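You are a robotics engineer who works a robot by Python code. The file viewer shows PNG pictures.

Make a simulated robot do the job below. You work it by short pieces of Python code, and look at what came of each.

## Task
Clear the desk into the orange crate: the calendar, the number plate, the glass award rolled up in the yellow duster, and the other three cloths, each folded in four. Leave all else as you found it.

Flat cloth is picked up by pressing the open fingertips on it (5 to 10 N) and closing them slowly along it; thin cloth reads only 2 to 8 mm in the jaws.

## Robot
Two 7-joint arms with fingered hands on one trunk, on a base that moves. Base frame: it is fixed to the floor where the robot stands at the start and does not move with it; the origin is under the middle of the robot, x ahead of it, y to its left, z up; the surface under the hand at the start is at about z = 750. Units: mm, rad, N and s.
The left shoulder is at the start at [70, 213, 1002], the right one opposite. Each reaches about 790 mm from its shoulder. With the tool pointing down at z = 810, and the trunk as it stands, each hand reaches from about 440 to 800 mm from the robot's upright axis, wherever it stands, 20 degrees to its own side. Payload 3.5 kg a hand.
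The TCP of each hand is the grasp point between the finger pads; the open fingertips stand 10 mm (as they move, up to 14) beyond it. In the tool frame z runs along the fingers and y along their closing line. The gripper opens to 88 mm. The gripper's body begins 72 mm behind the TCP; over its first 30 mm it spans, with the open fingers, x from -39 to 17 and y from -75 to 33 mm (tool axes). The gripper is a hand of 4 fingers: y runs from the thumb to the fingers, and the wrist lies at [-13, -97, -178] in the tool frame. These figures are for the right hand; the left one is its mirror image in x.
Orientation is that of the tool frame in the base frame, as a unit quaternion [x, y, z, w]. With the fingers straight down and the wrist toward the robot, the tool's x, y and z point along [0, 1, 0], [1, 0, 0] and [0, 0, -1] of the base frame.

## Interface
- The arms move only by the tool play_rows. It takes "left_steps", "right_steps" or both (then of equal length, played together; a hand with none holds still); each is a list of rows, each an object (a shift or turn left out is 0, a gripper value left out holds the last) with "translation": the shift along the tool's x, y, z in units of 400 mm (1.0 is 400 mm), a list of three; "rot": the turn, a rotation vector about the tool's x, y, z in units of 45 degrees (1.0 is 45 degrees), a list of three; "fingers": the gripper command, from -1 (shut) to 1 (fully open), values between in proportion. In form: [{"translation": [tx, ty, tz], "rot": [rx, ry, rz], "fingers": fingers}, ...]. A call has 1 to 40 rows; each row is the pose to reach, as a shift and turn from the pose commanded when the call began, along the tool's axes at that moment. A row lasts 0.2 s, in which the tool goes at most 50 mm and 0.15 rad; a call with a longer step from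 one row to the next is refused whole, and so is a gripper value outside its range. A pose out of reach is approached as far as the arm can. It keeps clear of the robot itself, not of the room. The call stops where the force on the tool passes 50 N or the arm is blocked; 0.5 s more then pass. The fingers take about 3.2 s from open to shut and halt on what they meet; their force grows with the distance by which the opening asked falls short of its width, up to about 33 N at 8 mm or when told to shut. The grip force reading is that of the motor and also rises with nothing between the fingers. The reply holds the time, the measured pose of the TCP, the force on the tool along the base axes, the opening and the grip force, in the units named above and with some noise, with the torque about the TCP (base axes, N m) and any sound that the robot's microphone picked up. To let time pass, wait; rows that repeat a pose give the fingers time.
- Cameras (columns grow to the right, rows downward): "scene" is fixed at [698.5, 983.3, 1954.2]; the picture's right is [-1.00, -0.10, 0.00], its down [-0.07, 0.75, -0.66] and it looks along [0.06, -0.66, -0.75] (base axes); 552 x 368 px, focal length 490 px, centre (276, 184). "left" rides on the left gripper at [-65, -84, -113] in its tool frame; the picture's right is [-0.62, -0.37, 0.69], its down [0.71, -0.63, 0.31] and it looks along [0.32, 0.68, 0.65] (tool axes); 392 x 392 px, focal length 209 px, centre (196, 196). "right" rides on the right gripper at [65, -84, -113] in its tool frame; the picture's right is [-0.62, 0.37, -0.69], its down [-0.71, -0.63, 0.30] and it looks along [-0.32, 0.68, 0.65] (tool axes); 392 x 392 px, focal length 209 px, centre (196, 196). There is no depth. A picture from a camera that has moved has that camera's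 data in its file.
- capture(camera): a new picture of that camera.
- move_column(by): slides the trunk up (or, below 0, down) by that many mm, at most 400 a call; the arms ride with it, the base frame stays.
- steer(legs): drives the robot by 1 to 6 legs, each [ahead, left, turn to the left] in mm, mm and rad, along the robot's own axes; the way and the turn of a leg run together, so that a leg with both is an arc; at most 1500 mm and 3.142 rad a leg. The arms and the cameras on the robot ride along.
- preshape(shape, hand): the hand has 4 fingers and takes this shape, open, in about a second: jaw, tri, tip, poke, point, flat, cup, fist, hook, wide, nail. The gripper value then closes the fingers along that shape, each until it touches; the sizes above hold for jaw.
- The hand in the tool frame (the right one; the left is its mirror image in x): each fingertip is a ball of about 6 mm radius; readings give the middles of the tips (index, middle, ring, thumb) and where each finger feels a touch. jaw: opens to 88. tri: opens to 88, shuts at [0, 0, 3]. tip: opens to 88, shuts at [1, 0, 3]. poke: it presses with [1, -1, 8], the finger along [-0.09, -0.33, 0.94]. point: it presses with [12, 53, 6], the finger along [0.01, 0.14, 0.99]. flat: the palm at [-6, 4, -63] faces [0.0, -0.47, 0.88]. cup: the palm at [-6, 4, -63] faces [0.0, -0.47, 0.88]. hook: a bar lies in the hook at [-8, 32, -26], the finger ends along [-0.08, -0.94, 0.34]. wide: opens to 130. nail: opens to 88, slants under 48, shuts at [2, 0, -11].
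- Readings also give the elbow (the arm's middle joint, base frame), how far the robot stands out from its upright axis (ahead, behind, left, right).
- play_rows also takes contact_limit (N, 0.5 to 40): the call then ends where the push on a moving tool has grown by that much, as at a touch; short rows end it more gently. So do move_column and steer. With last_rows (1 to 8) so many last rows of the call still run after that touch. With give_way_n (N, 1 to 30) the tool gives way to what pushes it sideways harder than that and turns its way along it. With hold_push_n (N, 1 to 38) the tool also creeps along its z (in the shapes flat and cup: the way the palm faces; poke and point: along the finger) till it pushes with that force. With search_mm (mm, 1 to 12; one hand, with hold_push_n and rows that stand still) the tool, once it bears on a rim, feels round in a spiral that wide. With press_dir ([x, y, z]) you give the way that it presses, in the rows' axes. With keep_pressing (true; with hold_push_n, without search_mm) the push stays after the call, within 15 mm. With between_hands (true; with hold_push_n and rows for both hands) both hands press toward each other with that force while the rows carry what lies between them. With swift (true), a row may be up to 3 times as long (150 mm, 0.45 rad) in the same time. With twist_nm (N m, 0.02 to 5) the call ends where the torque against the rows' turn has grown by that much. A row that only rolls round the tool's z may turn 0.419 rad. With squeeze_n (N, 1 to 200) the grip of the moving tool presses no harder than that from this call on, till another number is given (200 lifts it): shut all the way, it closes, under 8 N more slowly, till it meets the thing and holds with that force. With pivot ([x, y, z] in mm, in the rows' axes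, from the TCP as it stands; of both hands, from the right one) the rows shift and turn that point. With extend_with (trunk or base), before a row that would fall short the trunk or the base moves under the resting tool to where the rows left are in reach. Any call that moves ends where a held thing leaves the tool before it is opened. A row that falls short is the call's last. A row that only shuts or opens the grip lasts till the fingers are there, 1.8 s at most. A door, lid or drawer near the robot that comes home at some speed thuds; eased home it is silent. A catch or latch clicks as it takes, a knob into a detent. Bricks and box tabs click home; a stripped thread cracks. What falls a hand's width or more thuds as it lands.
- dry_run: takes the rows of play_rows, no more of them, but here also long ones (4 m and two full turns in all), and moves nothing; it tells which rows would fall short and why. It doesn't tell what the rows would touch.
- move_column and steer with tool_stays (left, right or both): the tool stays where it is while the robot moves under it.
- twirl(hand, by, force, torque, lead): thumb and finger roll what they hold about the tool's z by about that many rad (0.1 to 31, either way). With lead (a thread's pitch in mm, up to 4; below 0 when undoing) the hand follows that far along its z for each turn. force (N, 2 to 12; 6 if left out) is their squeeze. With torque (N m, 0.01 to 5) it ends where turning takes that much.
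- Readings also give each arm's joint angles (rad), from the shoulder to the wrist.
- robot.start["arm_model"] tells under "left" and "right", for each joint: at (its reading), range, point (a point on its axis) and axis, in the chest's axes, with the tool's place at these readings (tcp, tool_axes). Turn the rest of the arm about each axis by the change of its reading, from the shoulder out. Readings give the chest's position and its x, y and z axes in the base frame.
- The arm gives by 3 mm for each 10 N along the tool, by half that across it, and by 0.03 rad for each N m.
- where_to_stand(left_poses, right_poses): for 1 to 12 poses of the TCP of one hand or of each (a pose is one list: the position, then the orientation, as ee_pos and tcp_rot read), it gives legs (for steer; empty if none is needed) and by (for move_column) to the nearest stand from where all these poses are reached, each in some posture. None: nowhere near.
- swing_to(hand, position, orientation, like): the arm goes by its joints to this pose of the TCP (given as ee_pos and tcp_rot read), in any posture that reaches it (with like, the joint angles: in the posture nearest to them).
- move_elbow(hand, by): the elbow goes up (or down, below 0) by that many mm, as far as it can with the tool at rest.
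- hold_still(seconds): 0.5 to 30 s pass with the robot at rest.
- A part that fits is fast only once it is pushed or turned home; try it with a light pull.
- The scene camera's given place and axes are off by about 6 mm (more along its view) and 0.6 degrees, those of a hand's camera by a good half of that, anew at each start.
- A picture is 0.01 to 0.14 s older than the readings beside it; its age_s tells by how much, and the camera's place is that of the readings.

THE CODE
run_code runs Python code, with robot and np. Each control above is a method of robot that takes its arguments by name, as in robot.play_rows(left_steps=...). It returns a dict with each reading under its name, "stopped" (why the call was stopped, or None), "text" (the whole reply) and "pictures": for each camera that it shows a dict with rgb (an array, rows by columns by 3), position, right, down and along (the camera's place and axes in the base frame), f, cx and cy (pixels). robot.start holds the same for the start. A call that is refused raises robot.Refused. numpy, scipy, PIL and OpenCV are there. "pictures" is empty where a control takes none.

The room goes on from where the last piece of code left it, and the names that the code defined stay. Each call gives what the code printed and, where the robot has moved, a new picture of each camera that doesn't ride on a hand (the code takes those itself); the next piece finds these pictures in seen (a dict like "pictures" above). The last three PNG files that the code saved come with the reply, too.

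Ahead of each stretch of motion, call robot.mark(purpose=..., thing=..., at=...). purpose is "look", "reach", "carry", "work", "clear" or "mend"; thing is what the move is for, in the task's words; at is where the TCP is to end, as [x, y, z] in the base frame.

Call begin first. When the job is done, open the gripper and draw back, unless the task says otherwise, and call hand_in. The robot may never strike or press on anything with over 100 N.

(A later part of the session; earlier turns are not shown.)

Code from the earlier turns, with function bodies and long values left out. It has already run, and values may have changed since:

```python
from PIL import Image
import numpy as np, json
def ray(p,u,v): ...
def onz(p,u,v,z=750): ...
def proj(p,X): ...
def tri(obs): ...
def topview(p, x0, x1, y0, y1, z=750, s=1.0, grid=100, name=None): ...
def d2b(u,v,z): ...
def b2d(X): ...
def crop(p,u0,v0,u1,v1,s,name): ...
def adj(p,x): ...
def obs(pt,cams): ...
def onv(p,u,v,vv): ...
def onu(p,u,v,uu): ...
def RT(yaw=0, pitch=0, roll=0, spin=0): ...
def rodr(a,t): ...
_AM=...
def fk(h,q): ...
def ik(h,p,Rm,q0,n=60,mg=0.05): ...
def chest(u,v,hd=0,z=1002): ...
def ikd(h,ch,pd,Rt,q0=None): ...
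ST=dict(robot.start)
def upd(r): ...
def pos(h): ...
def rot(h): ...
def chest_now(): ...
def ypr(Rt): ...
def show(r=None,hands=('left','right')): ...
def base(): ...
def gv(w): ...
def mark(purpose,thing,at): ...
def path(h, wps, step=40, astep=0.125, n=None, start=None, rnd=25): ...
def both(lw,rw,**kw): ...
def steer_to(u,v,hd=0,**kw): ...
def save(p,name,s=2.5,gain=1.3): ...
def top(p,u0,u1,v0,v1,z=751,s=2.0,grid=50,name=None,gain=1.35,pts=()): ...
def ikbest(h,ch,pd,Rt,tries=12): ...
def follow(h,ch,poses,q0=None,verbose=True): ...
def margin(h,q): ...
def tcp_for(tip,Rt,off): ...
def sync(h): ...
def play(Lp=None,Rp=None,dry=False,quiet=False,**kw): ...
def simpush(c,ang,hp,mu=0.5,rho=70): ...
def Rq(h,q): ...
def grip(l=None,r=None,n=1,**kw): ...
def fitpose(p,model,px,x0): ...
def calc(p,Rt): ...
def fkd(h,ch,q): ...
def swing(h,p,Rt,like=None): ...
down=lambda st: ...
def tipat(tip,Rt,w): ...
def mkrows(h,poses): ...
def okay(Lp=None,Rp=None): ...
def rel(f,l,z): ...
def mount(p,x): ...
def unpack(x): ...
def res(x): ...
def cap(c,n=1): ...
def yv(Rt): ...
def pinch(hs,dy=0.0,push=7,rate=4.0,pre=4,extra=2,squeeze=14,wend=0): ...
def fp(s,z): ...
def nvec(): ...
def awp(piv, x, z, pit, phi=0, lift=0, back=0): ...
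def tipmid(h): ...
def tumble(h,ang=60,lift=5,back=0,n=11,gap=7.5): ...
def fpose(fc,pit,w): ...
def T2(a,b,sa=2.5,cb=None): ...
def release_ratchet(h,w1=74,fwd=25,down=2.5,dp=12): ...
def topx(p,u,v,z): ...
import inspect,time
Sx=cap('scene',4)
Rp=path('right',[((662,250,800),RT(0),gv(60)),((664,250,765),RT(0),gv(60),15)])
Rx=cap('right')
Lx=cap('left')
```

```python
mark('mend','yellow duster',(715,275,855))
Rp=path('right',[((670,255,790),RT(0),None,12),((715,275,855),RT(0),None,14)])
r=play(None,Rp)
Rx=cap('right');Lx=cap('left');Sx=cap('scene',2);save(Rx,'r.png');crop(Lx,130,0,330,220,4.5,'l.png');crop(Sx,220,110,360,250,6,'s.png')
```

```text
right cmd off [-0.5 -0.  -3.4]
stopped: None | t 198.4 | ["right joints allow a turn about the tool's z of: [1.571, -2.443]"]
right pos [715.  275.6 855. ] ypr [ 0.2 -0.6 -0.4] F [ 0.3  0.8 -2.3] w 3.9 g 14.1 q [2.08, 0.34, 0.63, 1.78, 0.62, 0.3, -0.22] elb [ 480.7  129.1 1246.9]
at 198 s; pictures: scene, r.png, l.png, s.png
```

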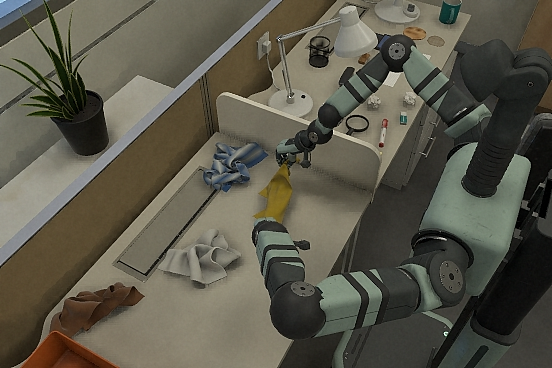

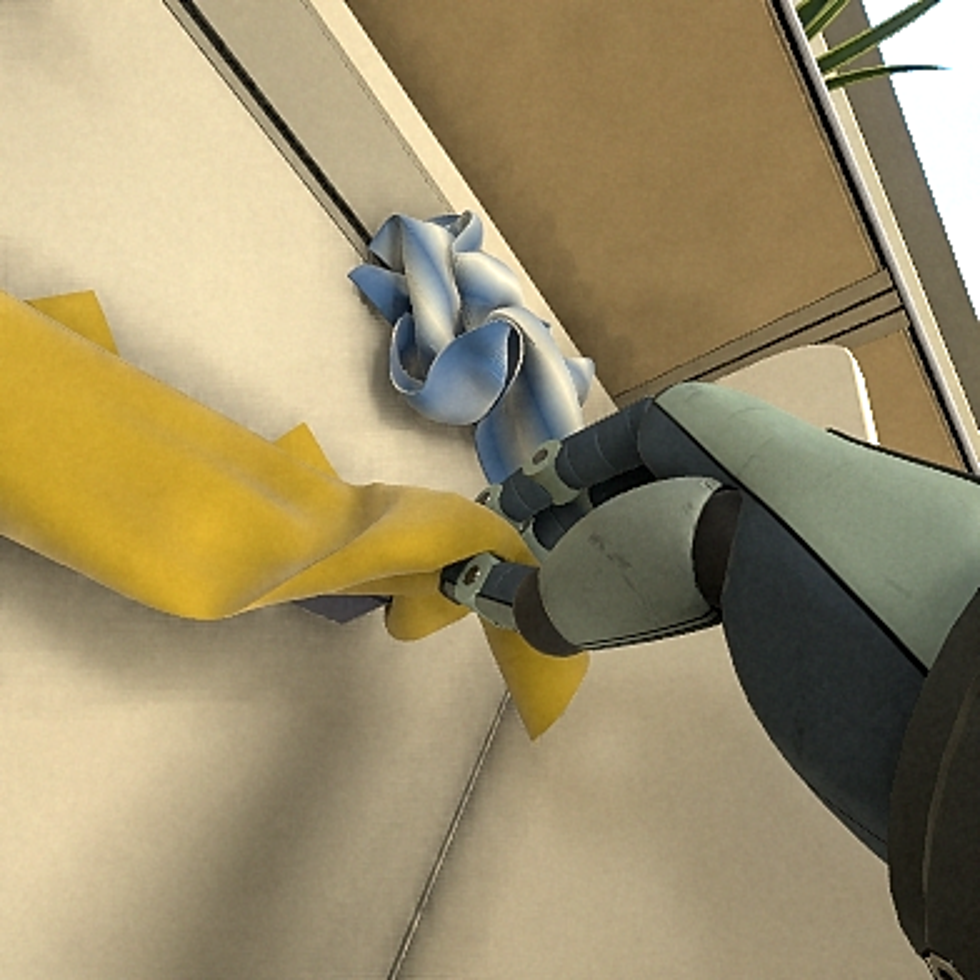

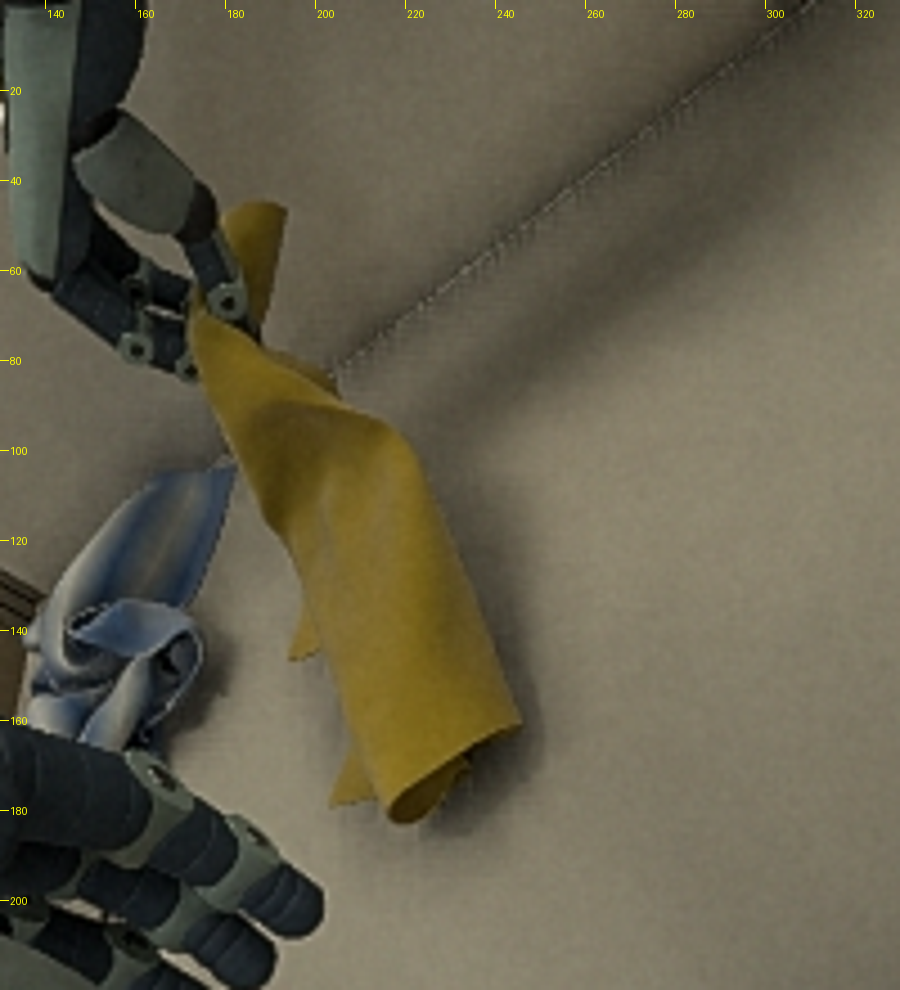

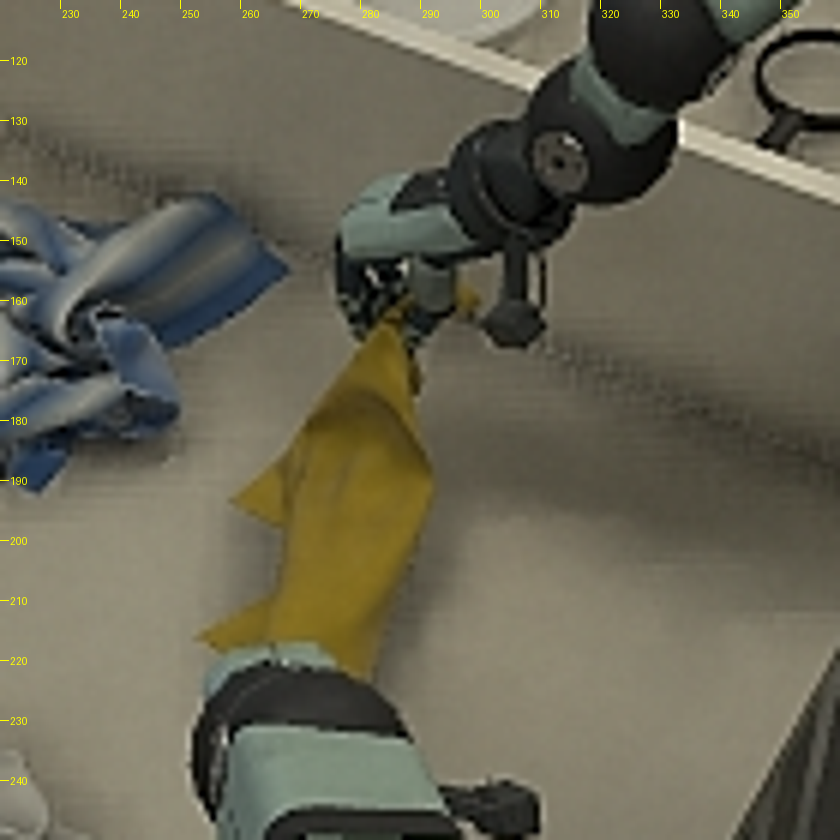

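```python
Rx=cap('right',4)
crop(Rx,70,190,210,300,7,'r.png')
print(b2d(onz(Rx,136,249.5,749)), b2d(onz(Rx,118,241,749)))
im=Image.fromarray(Rx['rgb']);
print(ST['right_force'] if 'right_force' in ST else [k for k in ST if 'force' in k])
```

```text
[725.2 262.4 749. ] [718.9 284.5 749. ]
[0.6, 0.6, -2.3]
at 201 s; pictures: r.png
```

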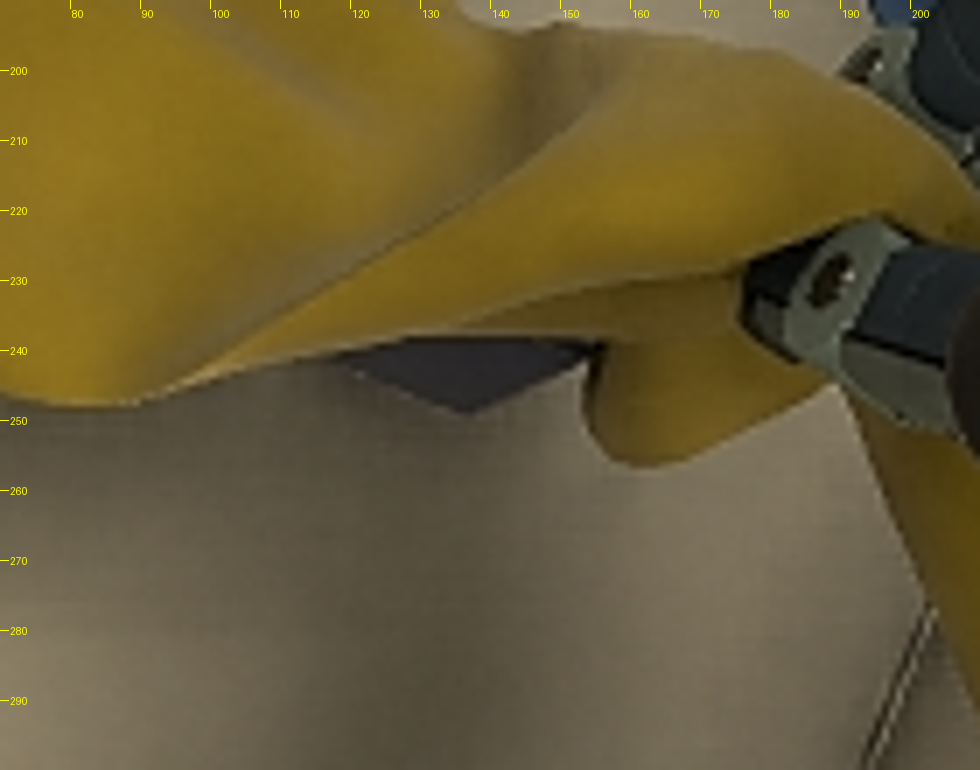

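```python
mark('mend','yellow duster',(785,330,890))
Rp=path('right',[((785,330,890),RT(0),None,14)])
r=play(None,Rp)
Rx=cap('right');Lx=cap('left');Sx=cap('scene',2);save(Rx,'r.png');crop(Lx,100,0,300,220,4.5,'l.png');crop(Sx,220,110,360,250,6,'s.png')
```

```text
stopped: None | t 203.0 | ["right joints allow a turn about the tool's z of: [0.873, -1.571]"]
right pos [785.3 330.3 890.1] ypr [ 0.2  0.  -0.2] F [-0.2  0.3 -2. ] w 3.8 g 14.3 q [2.03, 0.13, 0.7, 1.4, 0.66, 0.05, -0.25] elb [ 495.4  189.9 1239. ]
at 203 s; pictures: scene, r.png, l.png, s.png
```

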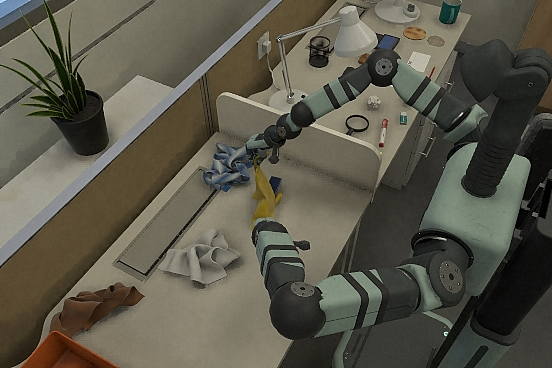

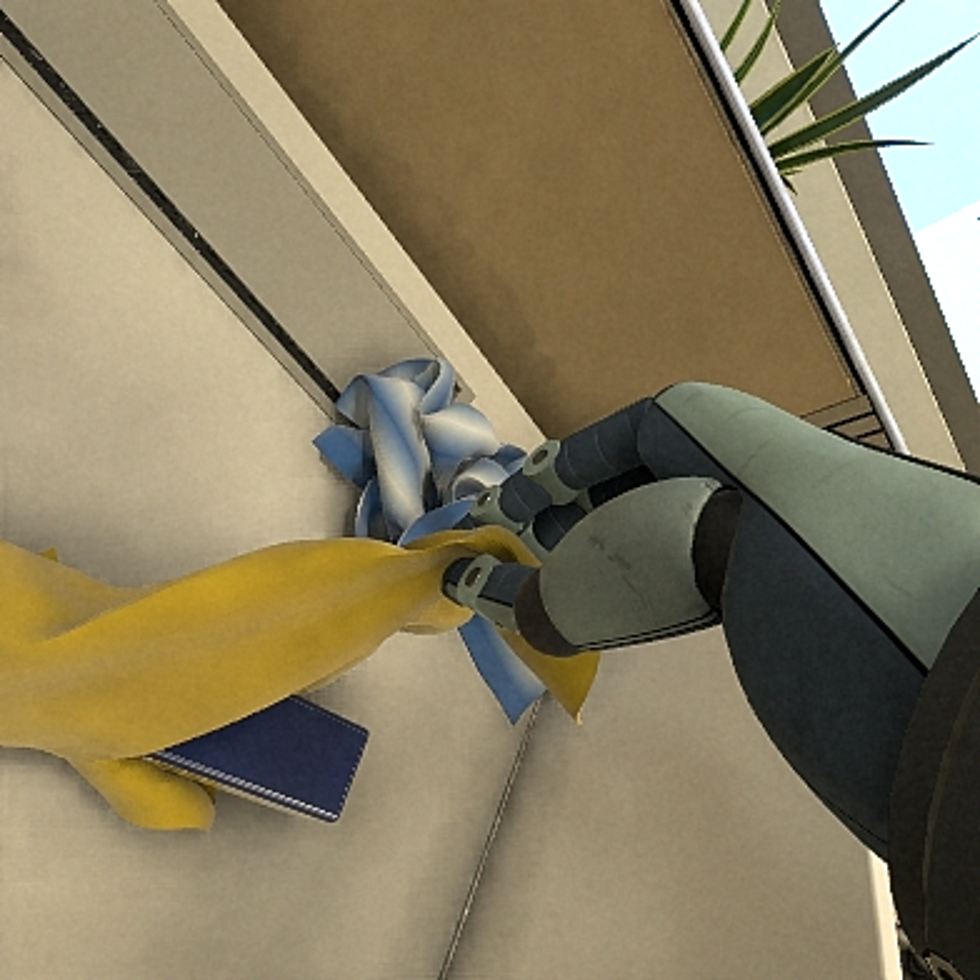

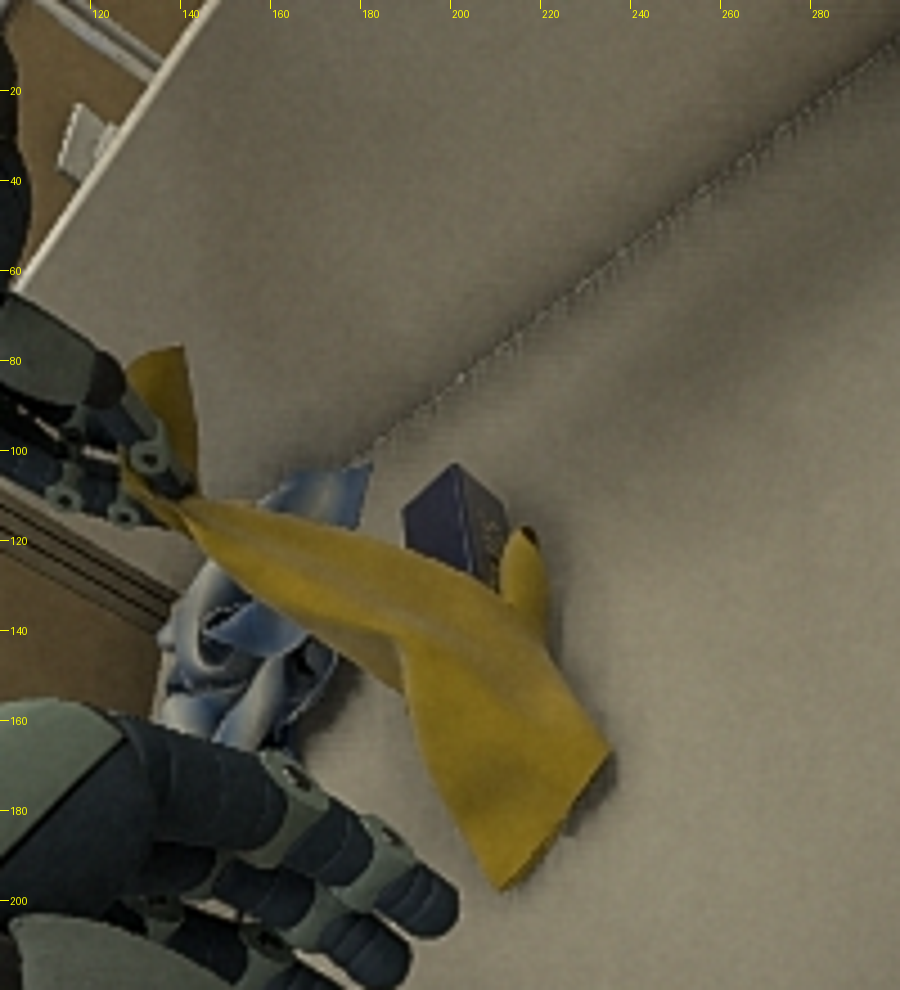

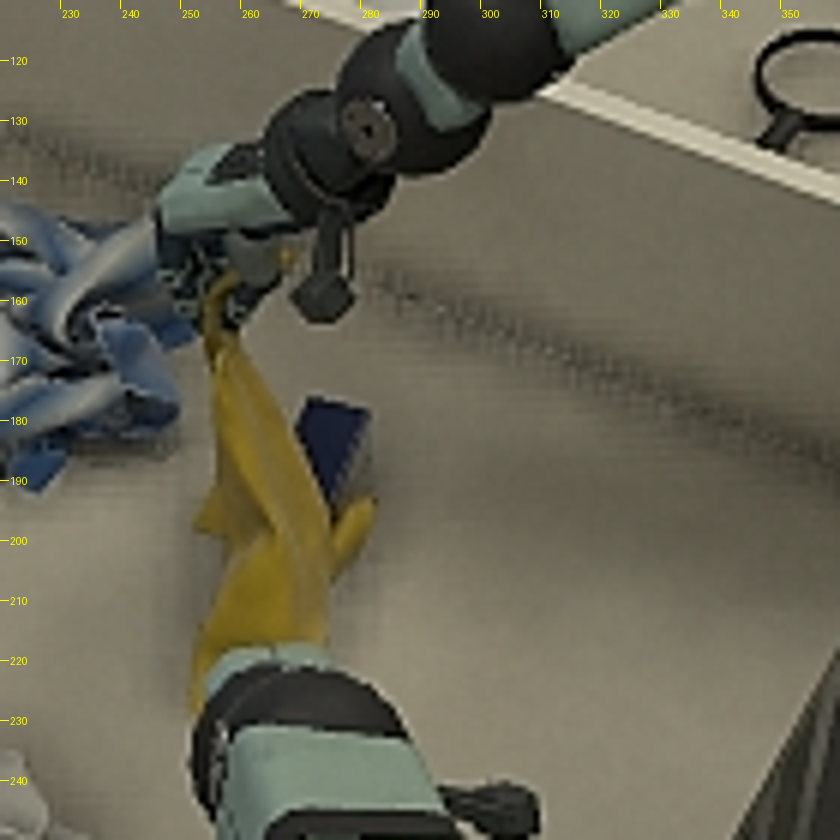

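```python
mark('mend','yellow duster',(780,440,955))
Rp=path('right',[((780,440,955),RT(0),None,14)])
print(okay(None,Rp))
r=play(None,Rp)
Rx=cap('right');Lx=cap('left');Sx=cap('scene',2);save(Rx,'r.png');save(Lx,'l.png');crop(Sx,200,110,360,270,6,'s.png')
```

```text
dry 11 every row is in reach
right fingertips at the last pose, as now bent (base frame): [[899.0, 101.0, 953.0], [893.0, 88.0, 954.0], [884.0, 76.0, 955.0], [887.0, 101.0, 955.0]]
True
stopped: None | t 206.1 | ["right joints allow a turn about the tool's z of: [0.349, -1.571]"]
right pos [779.9 438.9 955.4] ypr [-0.1  0.2  0. ] F [ 0.1  0.2 -0.9] w 3.6 g 13.7 q [2.09, -0.13, 0.82, 1.18, 0.84, -0.14, -0.16] elb [ 482.5  271.1 1255. ]
at 206 s; pictures: scene, r.png, l.png, s.png
```

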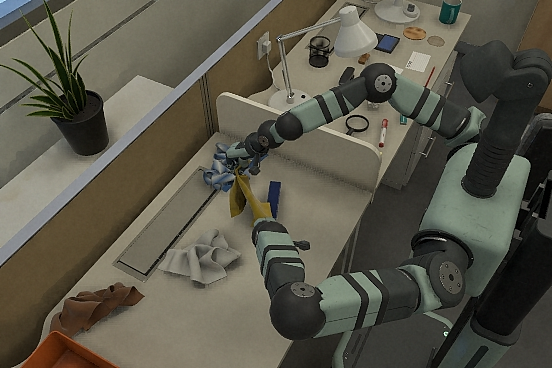

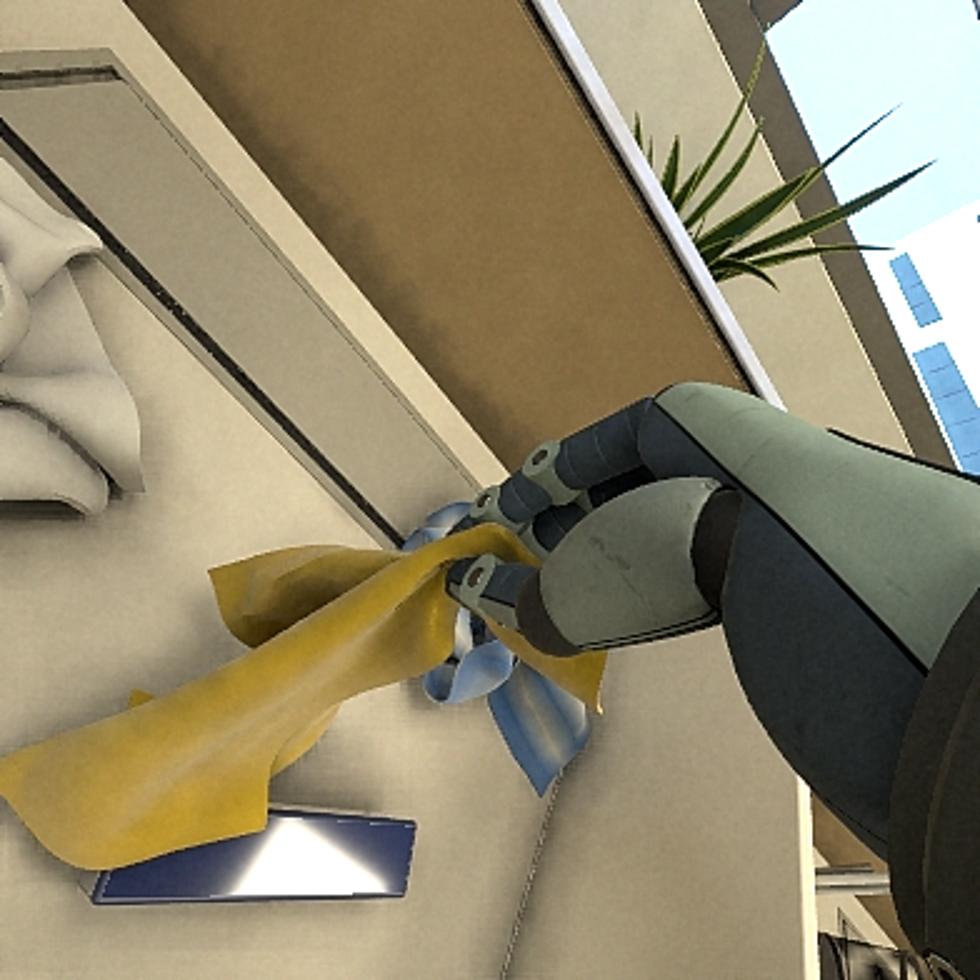

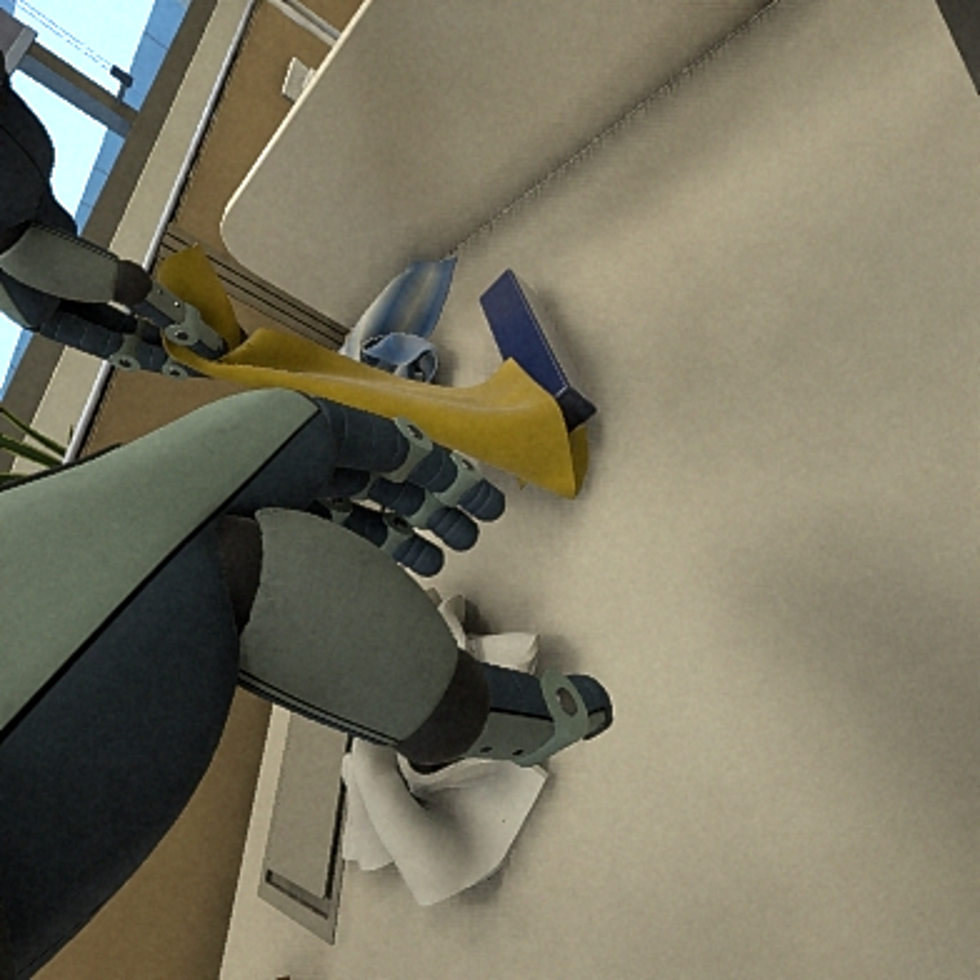

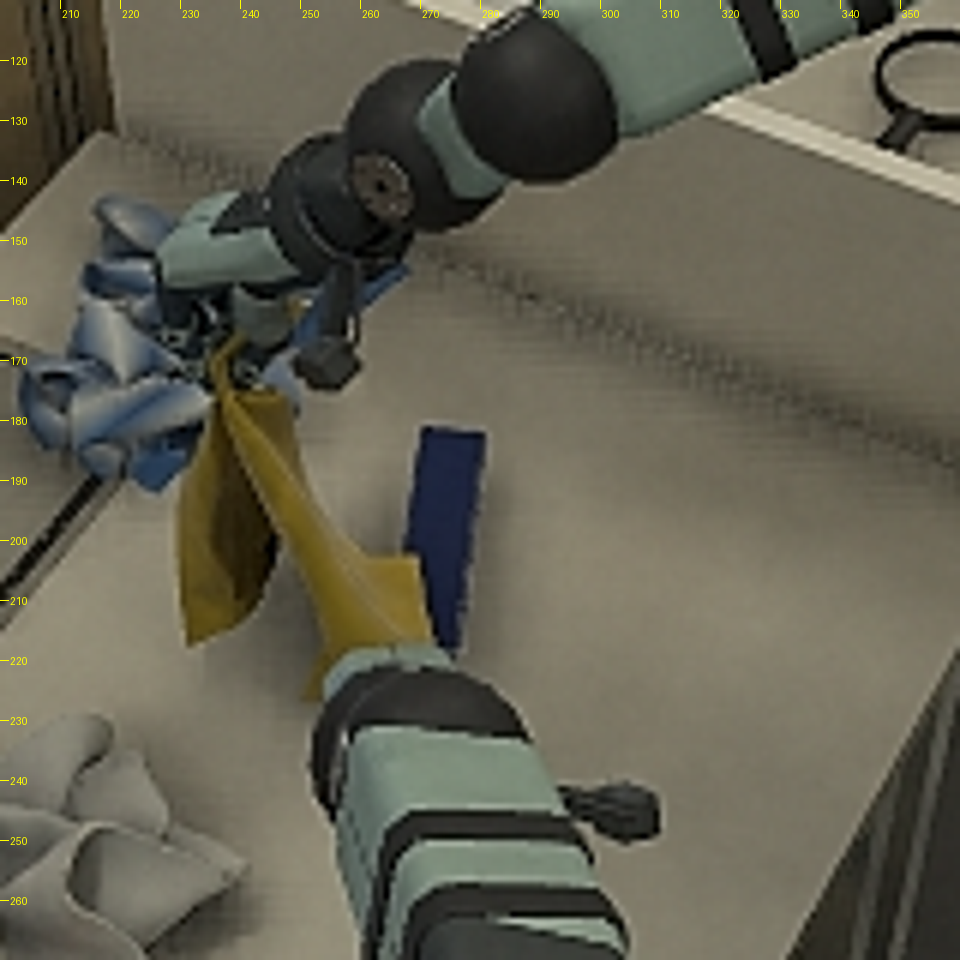

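```python
Rx=cap('right',3);Lx=cap('left',3);Sx=cap('scene',4)
def T(obs):
    X,e=tri(obs);print(b2d(X),[list(map(float,x)) for x in e]);return b2d(X)
B=T([(Rx,83.5,228),(Sx,231,217.5)])
D=T([(Rx,107,331.5),(Sx,269.5,203),(Lx,205,143.5)])
A=T([(Rx,240,285),(Lx,78,97.5)])
C=T([(Rx,52,277),(Lx,208,195)])
print(b2d(onz(Rx,52,277,750)))
E=T([(Rx,0,305),(Lx,229,199)])
print(np.linalg.norm(B-A),np.linalg.norm(D-A),np.linalg.norm(B-pos('right')),np.linalg.norm(D-pos('right')),np.linalg.norm(A-pos('right')))
crop(Rx,0,190,260,380,4,'r.png');crop(Lx,50,80,260,220,5,'l.png')
```

```text
[798.6 476.1 778. ] [[-0.1, 0.1], [-0.0, -0.0]]
[725.1 372.1 776.6] [[-1.0, -1.7], [-0.2, -0.1], [0.4, -1.4]]
[764.  399.1 977.6] [[-1.7, -2.4], [-0.1, -1.6]]
[743.2 459.3 742.9] [[-0.6, -1.6], [0.4, -1.0]]
[741.1 458.5 750. ]
[696.9 478.4 743.1] [[-0.5, -1.6], [0.4, -1.0]]
216.71220683113665 206.51908114516797 182.247625246698 198.6143266412612 48.25459272541706
at 207 s; pictures: r.png, l.png
```

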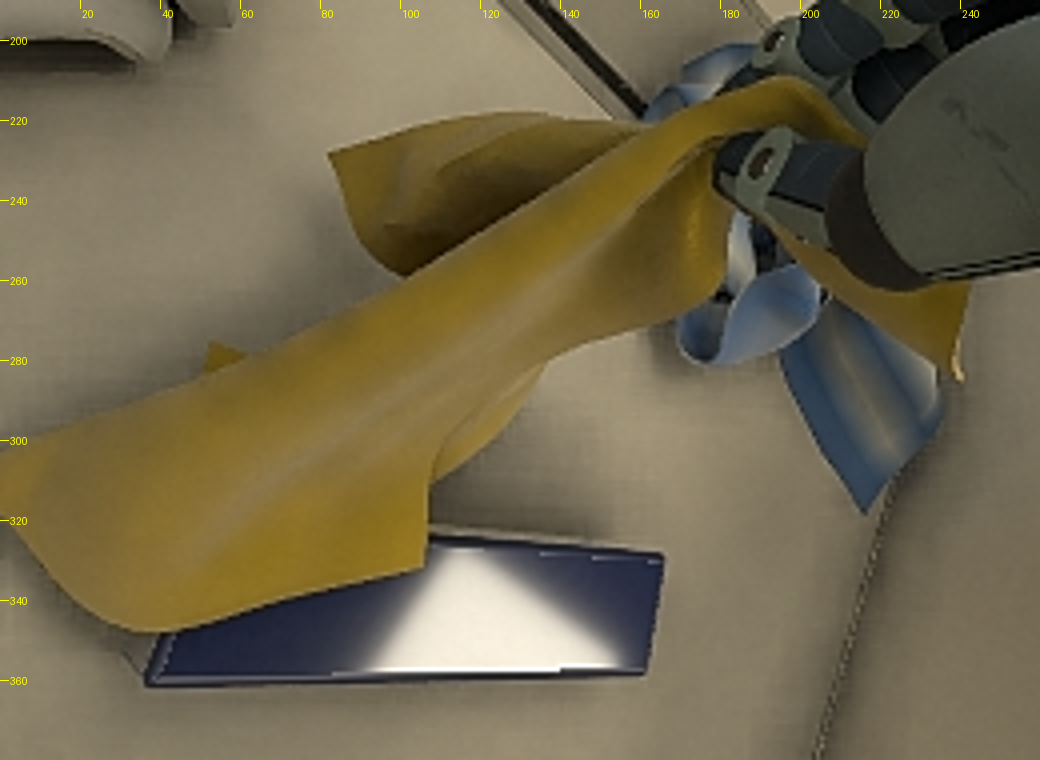

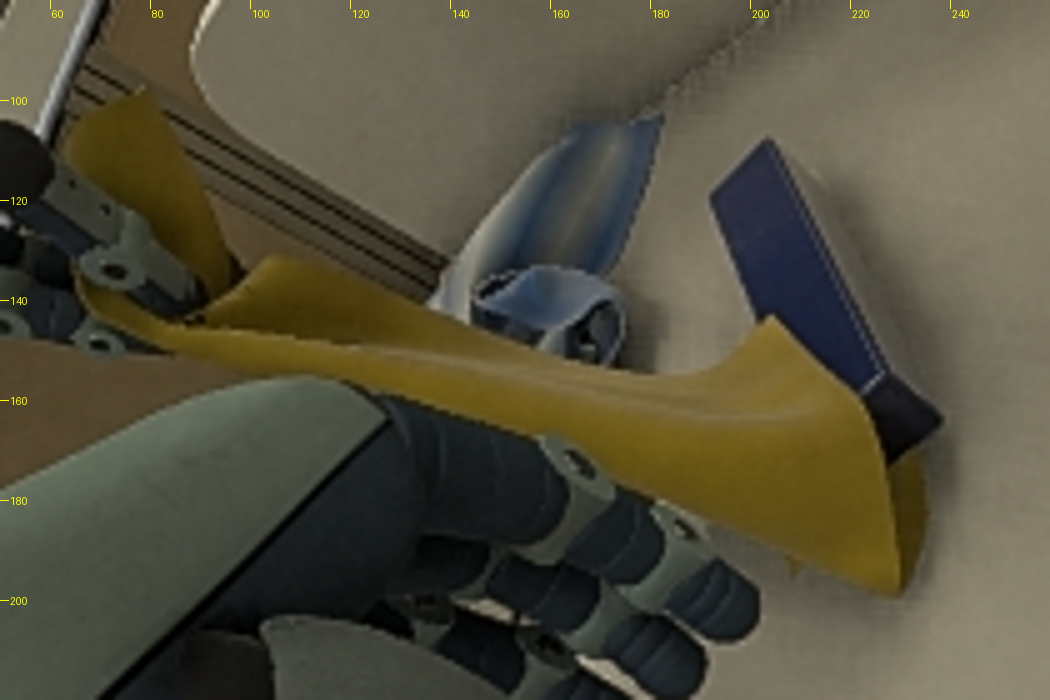

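```python
top(Sx,450,1000,400,1020,z=751,s=1.6,name='s.png')
for ro in (60,-60): print(ro,b2d(RT(0,0,ro).apply([0,0,1])),b2d(RT(0,0,ro).apply([0,100,0])),b2d(RT(0,0,ro).apply([0,0,100])))
print(_AM['left']['rg'].round(2).tolist())
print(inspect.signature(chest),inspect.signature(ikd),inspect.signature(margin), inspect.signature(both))
def reach(h,ch,p,Rt,q0=None):
    q,e,a=ikd(h,ch,p,Rt,np.array(ST[h+'_joint angles']) if q0 is None else q0)
    m=_AM[h]['rg'];mg=np.minimum(q-m[:,0],m[:,1]-q)
    print(h,np.round(p),'err %.1f %.1f'%(e,a),np.round(q,2).tolist(),'margin %.2f j%d'%(mg.min(),mg.argmin()+1));return q
for cz in (1128,1250):
    ch=chest(130,815,0,cz);print(cz)
    for p,Rt in [((680,740,1060),RT(0)),((620,740,1060),RT(0)),((740,720,1020),RT(0)),((515,710,760),RT(0)),((703,345,770),RT(20))]: reach('right',ch,p,Rt)
    for p,Rt in [((700,790,880),RT(0,0,60)),((700,790,880),RT(0,0,-60)),((740,930,1020),RT(0)),((515,940,760),RT(0))]: reach('left',ch,p,Rt)
```

```text
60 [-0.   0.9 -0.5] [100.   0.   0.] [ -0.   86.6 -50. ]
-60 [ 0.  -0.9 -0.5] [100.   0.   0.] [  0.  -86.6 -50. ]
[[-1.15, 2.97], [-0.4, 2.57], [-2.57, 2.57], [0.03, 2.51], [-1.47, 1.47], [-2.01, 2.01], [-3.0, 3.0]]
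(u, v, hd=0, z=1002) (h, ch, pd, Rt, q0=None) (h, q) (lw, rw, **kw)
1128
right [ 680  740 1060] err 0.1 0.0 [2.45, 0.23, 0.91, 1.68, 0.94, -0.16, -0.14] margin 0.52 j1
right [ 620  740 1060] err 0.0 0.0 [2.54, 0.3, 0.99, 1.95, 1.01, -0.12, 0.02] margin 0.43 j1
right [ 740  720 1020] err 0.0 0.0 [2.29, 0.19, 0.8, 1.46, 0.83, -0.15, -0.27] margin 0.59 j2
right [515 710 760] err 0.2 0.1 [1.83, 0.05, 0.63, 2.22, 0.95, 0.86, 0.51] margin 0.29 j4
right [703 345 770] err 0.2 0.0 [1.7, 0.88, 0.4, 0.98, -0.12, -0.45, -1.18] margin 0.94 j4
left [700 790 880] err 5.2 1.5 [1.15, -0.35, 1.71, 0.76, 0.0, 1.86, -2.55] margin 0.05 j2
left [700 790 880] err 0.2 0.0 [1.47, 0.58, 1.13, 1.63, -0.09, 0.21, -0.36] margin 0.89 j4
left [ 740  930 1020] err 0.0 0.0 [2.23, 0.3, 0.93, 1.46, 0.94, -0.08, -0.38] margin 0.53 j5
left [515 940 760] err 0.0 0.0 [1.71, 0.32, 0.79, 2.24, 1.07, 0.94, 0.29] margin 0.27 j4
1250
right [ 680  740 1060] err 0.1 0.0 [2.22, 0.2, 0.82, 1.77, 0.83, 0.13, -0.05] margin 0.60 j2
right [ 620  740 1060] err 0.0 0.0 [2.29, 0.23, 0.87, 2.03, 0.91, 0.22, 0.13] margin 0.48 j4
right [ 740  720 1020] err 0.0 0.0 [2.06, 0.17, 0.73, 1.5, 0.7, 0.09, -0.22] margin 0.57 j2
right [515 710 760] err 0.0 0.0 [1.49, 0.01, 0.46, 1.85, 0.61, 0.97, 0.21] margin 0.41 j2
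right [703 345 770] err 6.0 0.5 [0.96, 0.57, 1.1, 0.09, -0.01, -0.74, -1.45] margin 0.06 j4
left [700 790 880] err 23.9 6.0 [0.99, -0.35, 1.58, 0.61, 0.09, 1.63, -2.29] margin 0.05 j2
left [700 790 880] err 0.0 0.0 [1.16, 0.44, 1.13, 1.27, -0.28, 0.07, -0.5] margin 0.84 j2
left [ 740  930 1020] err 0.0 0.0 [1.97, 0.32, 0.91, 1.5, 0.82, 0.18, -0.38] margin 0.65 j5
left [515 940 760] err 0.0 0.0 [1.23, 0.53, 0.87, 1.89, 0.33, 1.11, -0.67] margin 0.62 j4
at 207 s; pictures: s.png
```

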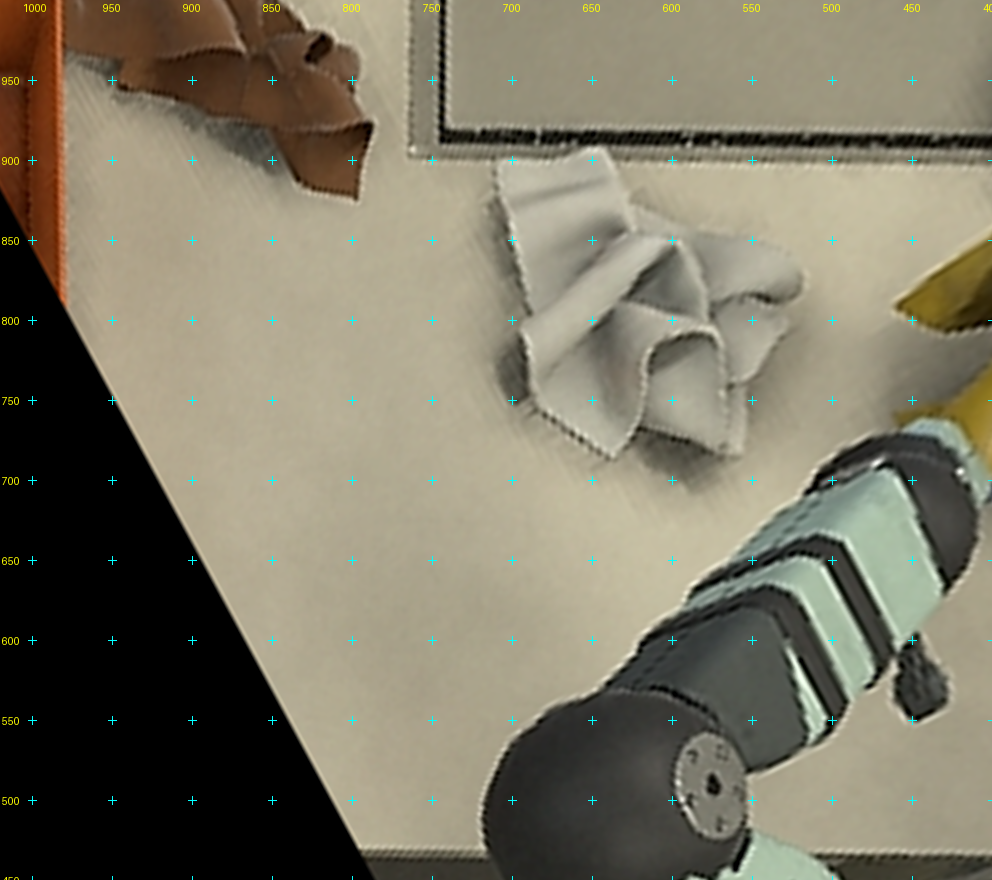

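```python
mark('mend','yellow duster',(635,445,1095))
Lp,Rp=both([((600,665,960),RT(0,0,-55),gv(50))],[((760,462,1030),RT(0),None,20),((700,455,1085),RT(0),None,25),((635,445,1095),RT(0),None,25)])
print(len(Lp),okay(Lp,Rp))
r=play(Lp,Rp)
Rx=cap('right');Lx=cap('left');Sx=cap('scene',2);save(Rx,'r.png');save(Lx,'l.png');crop(Sx,200,110,380,290,5,'s.png')
```

```text
dry 13 every row is in reach
left fingertips at the last pose, as now bent (base frame): [[841.0, 360.0, 962.0], [844.0, 367.0, 951.0], [848.0, 377.0, 941.0], [780.0, 389.0, 958.0]]
right fingertips at the last pose, as now bent (base frame): [[767.0, 164.0, 1092.0], [761.0, 150.0, 1093.0], [753.0, 138.0, 1095.0], [757.0, 162.0, 1094.0]]
13 True
stopped: None | t 210.3 | ["left joints allow a turn about the tool's z of: [1.571, -4.363]", "right joints allow a turn about the tool's z of: [0.524, -2.967]"]
left pos [600.6 665.1 959.6] ypr [ -0.2  -0.  -54.8] F [-0.6 -0.1 -0.4] w 50.0 g 0.2 q [2.24, 1.6, 0.75, 2.1, 0.41, -0.24, -0.64] elb [ 243.1  932.1 1118.1]
right pos [ 635.2  444.2 1094.9] ypr [ 0.2 -0.1  0.5] F [ 0.5  0.4 -0.2] w 3.6 g 13.6 q [2.54, 0.05, 1.14, 1.72, 1.11, -0.26, 0.1] elb [ 397.7  223.  1366. ]
at 210 s; pictures: scene, r.png, l.png, s.png
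```

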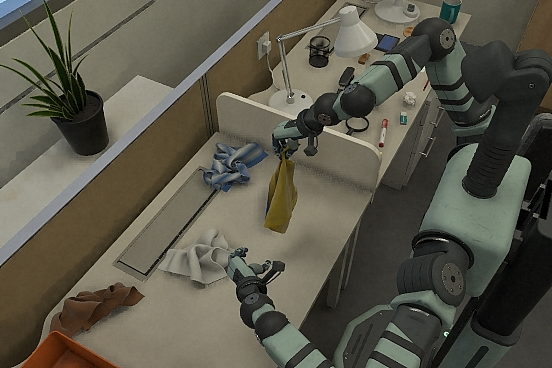

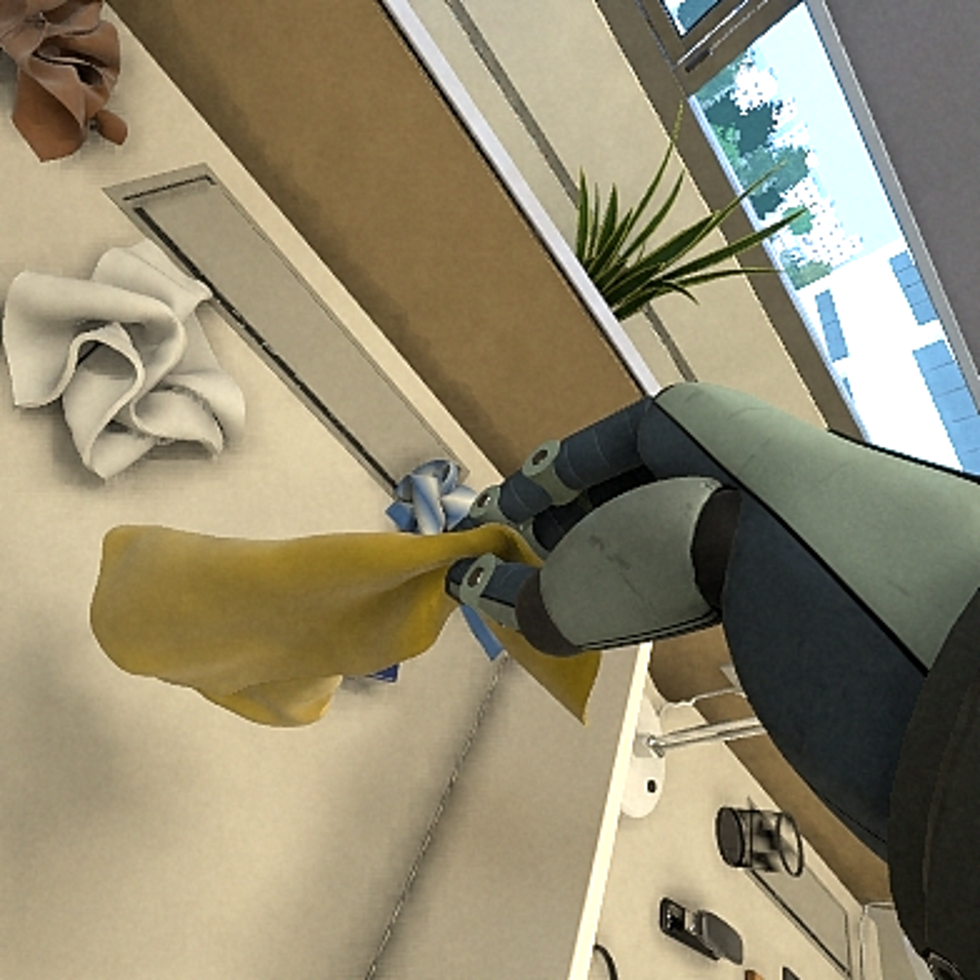

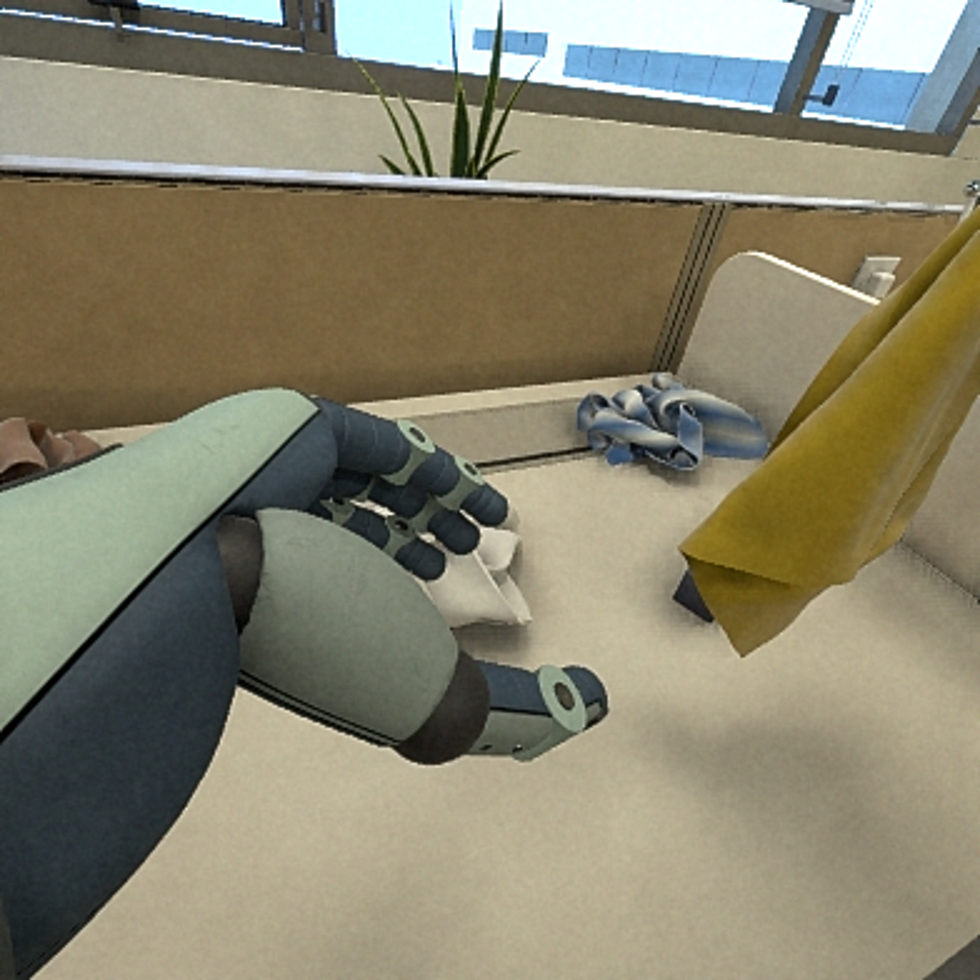

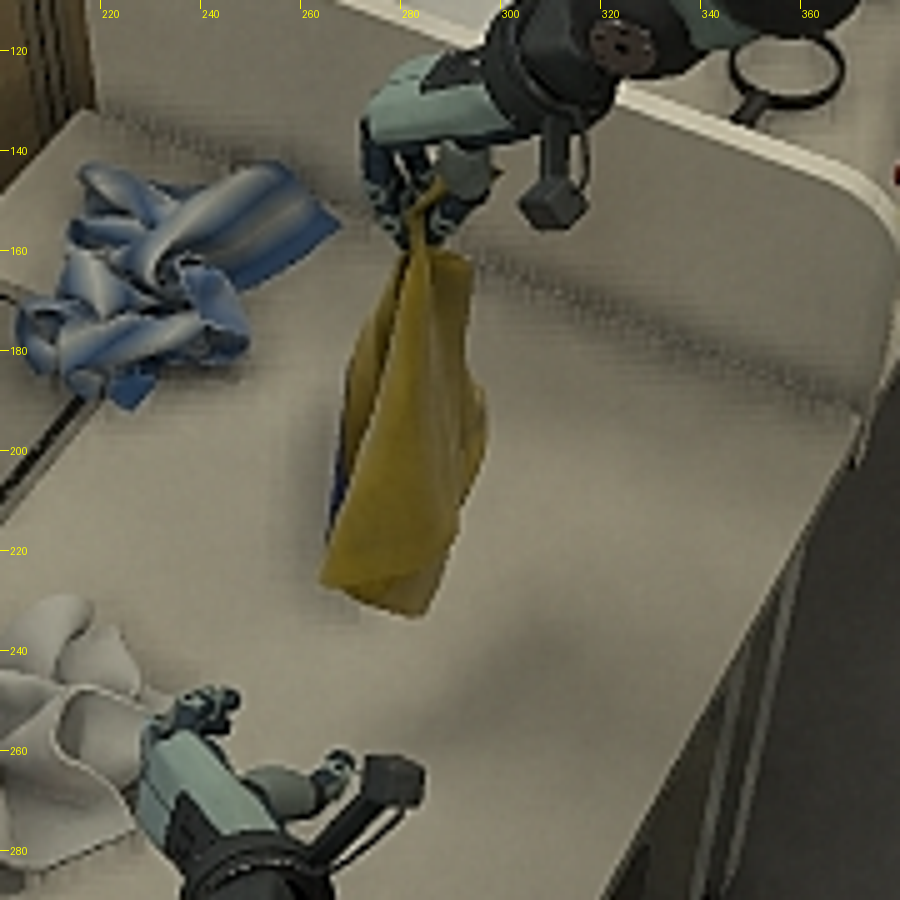

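```python
Rx=cap('right',4);Lx=cap('left',4);Sx=cap('scene',6)
def cropg(p,u0,v0,u1,v1,s,name,gain=1.6):
    q=dict(p);q['rgb']=np.clip(p['rgb'].astype(float)*gain,0,255).astype(np.uint8);return crop(q,u0,v0,u1,v1,s,name)
cropg(Rx,20,190,250,310,5,'r.png',1.2);cropg(Lx,255,70,392,275,5,'l.png');cropg(Sx,250,135,315,240,9,'s.png')
```

```text
at 211 s; pictures: r.png, l.png, s.png
```

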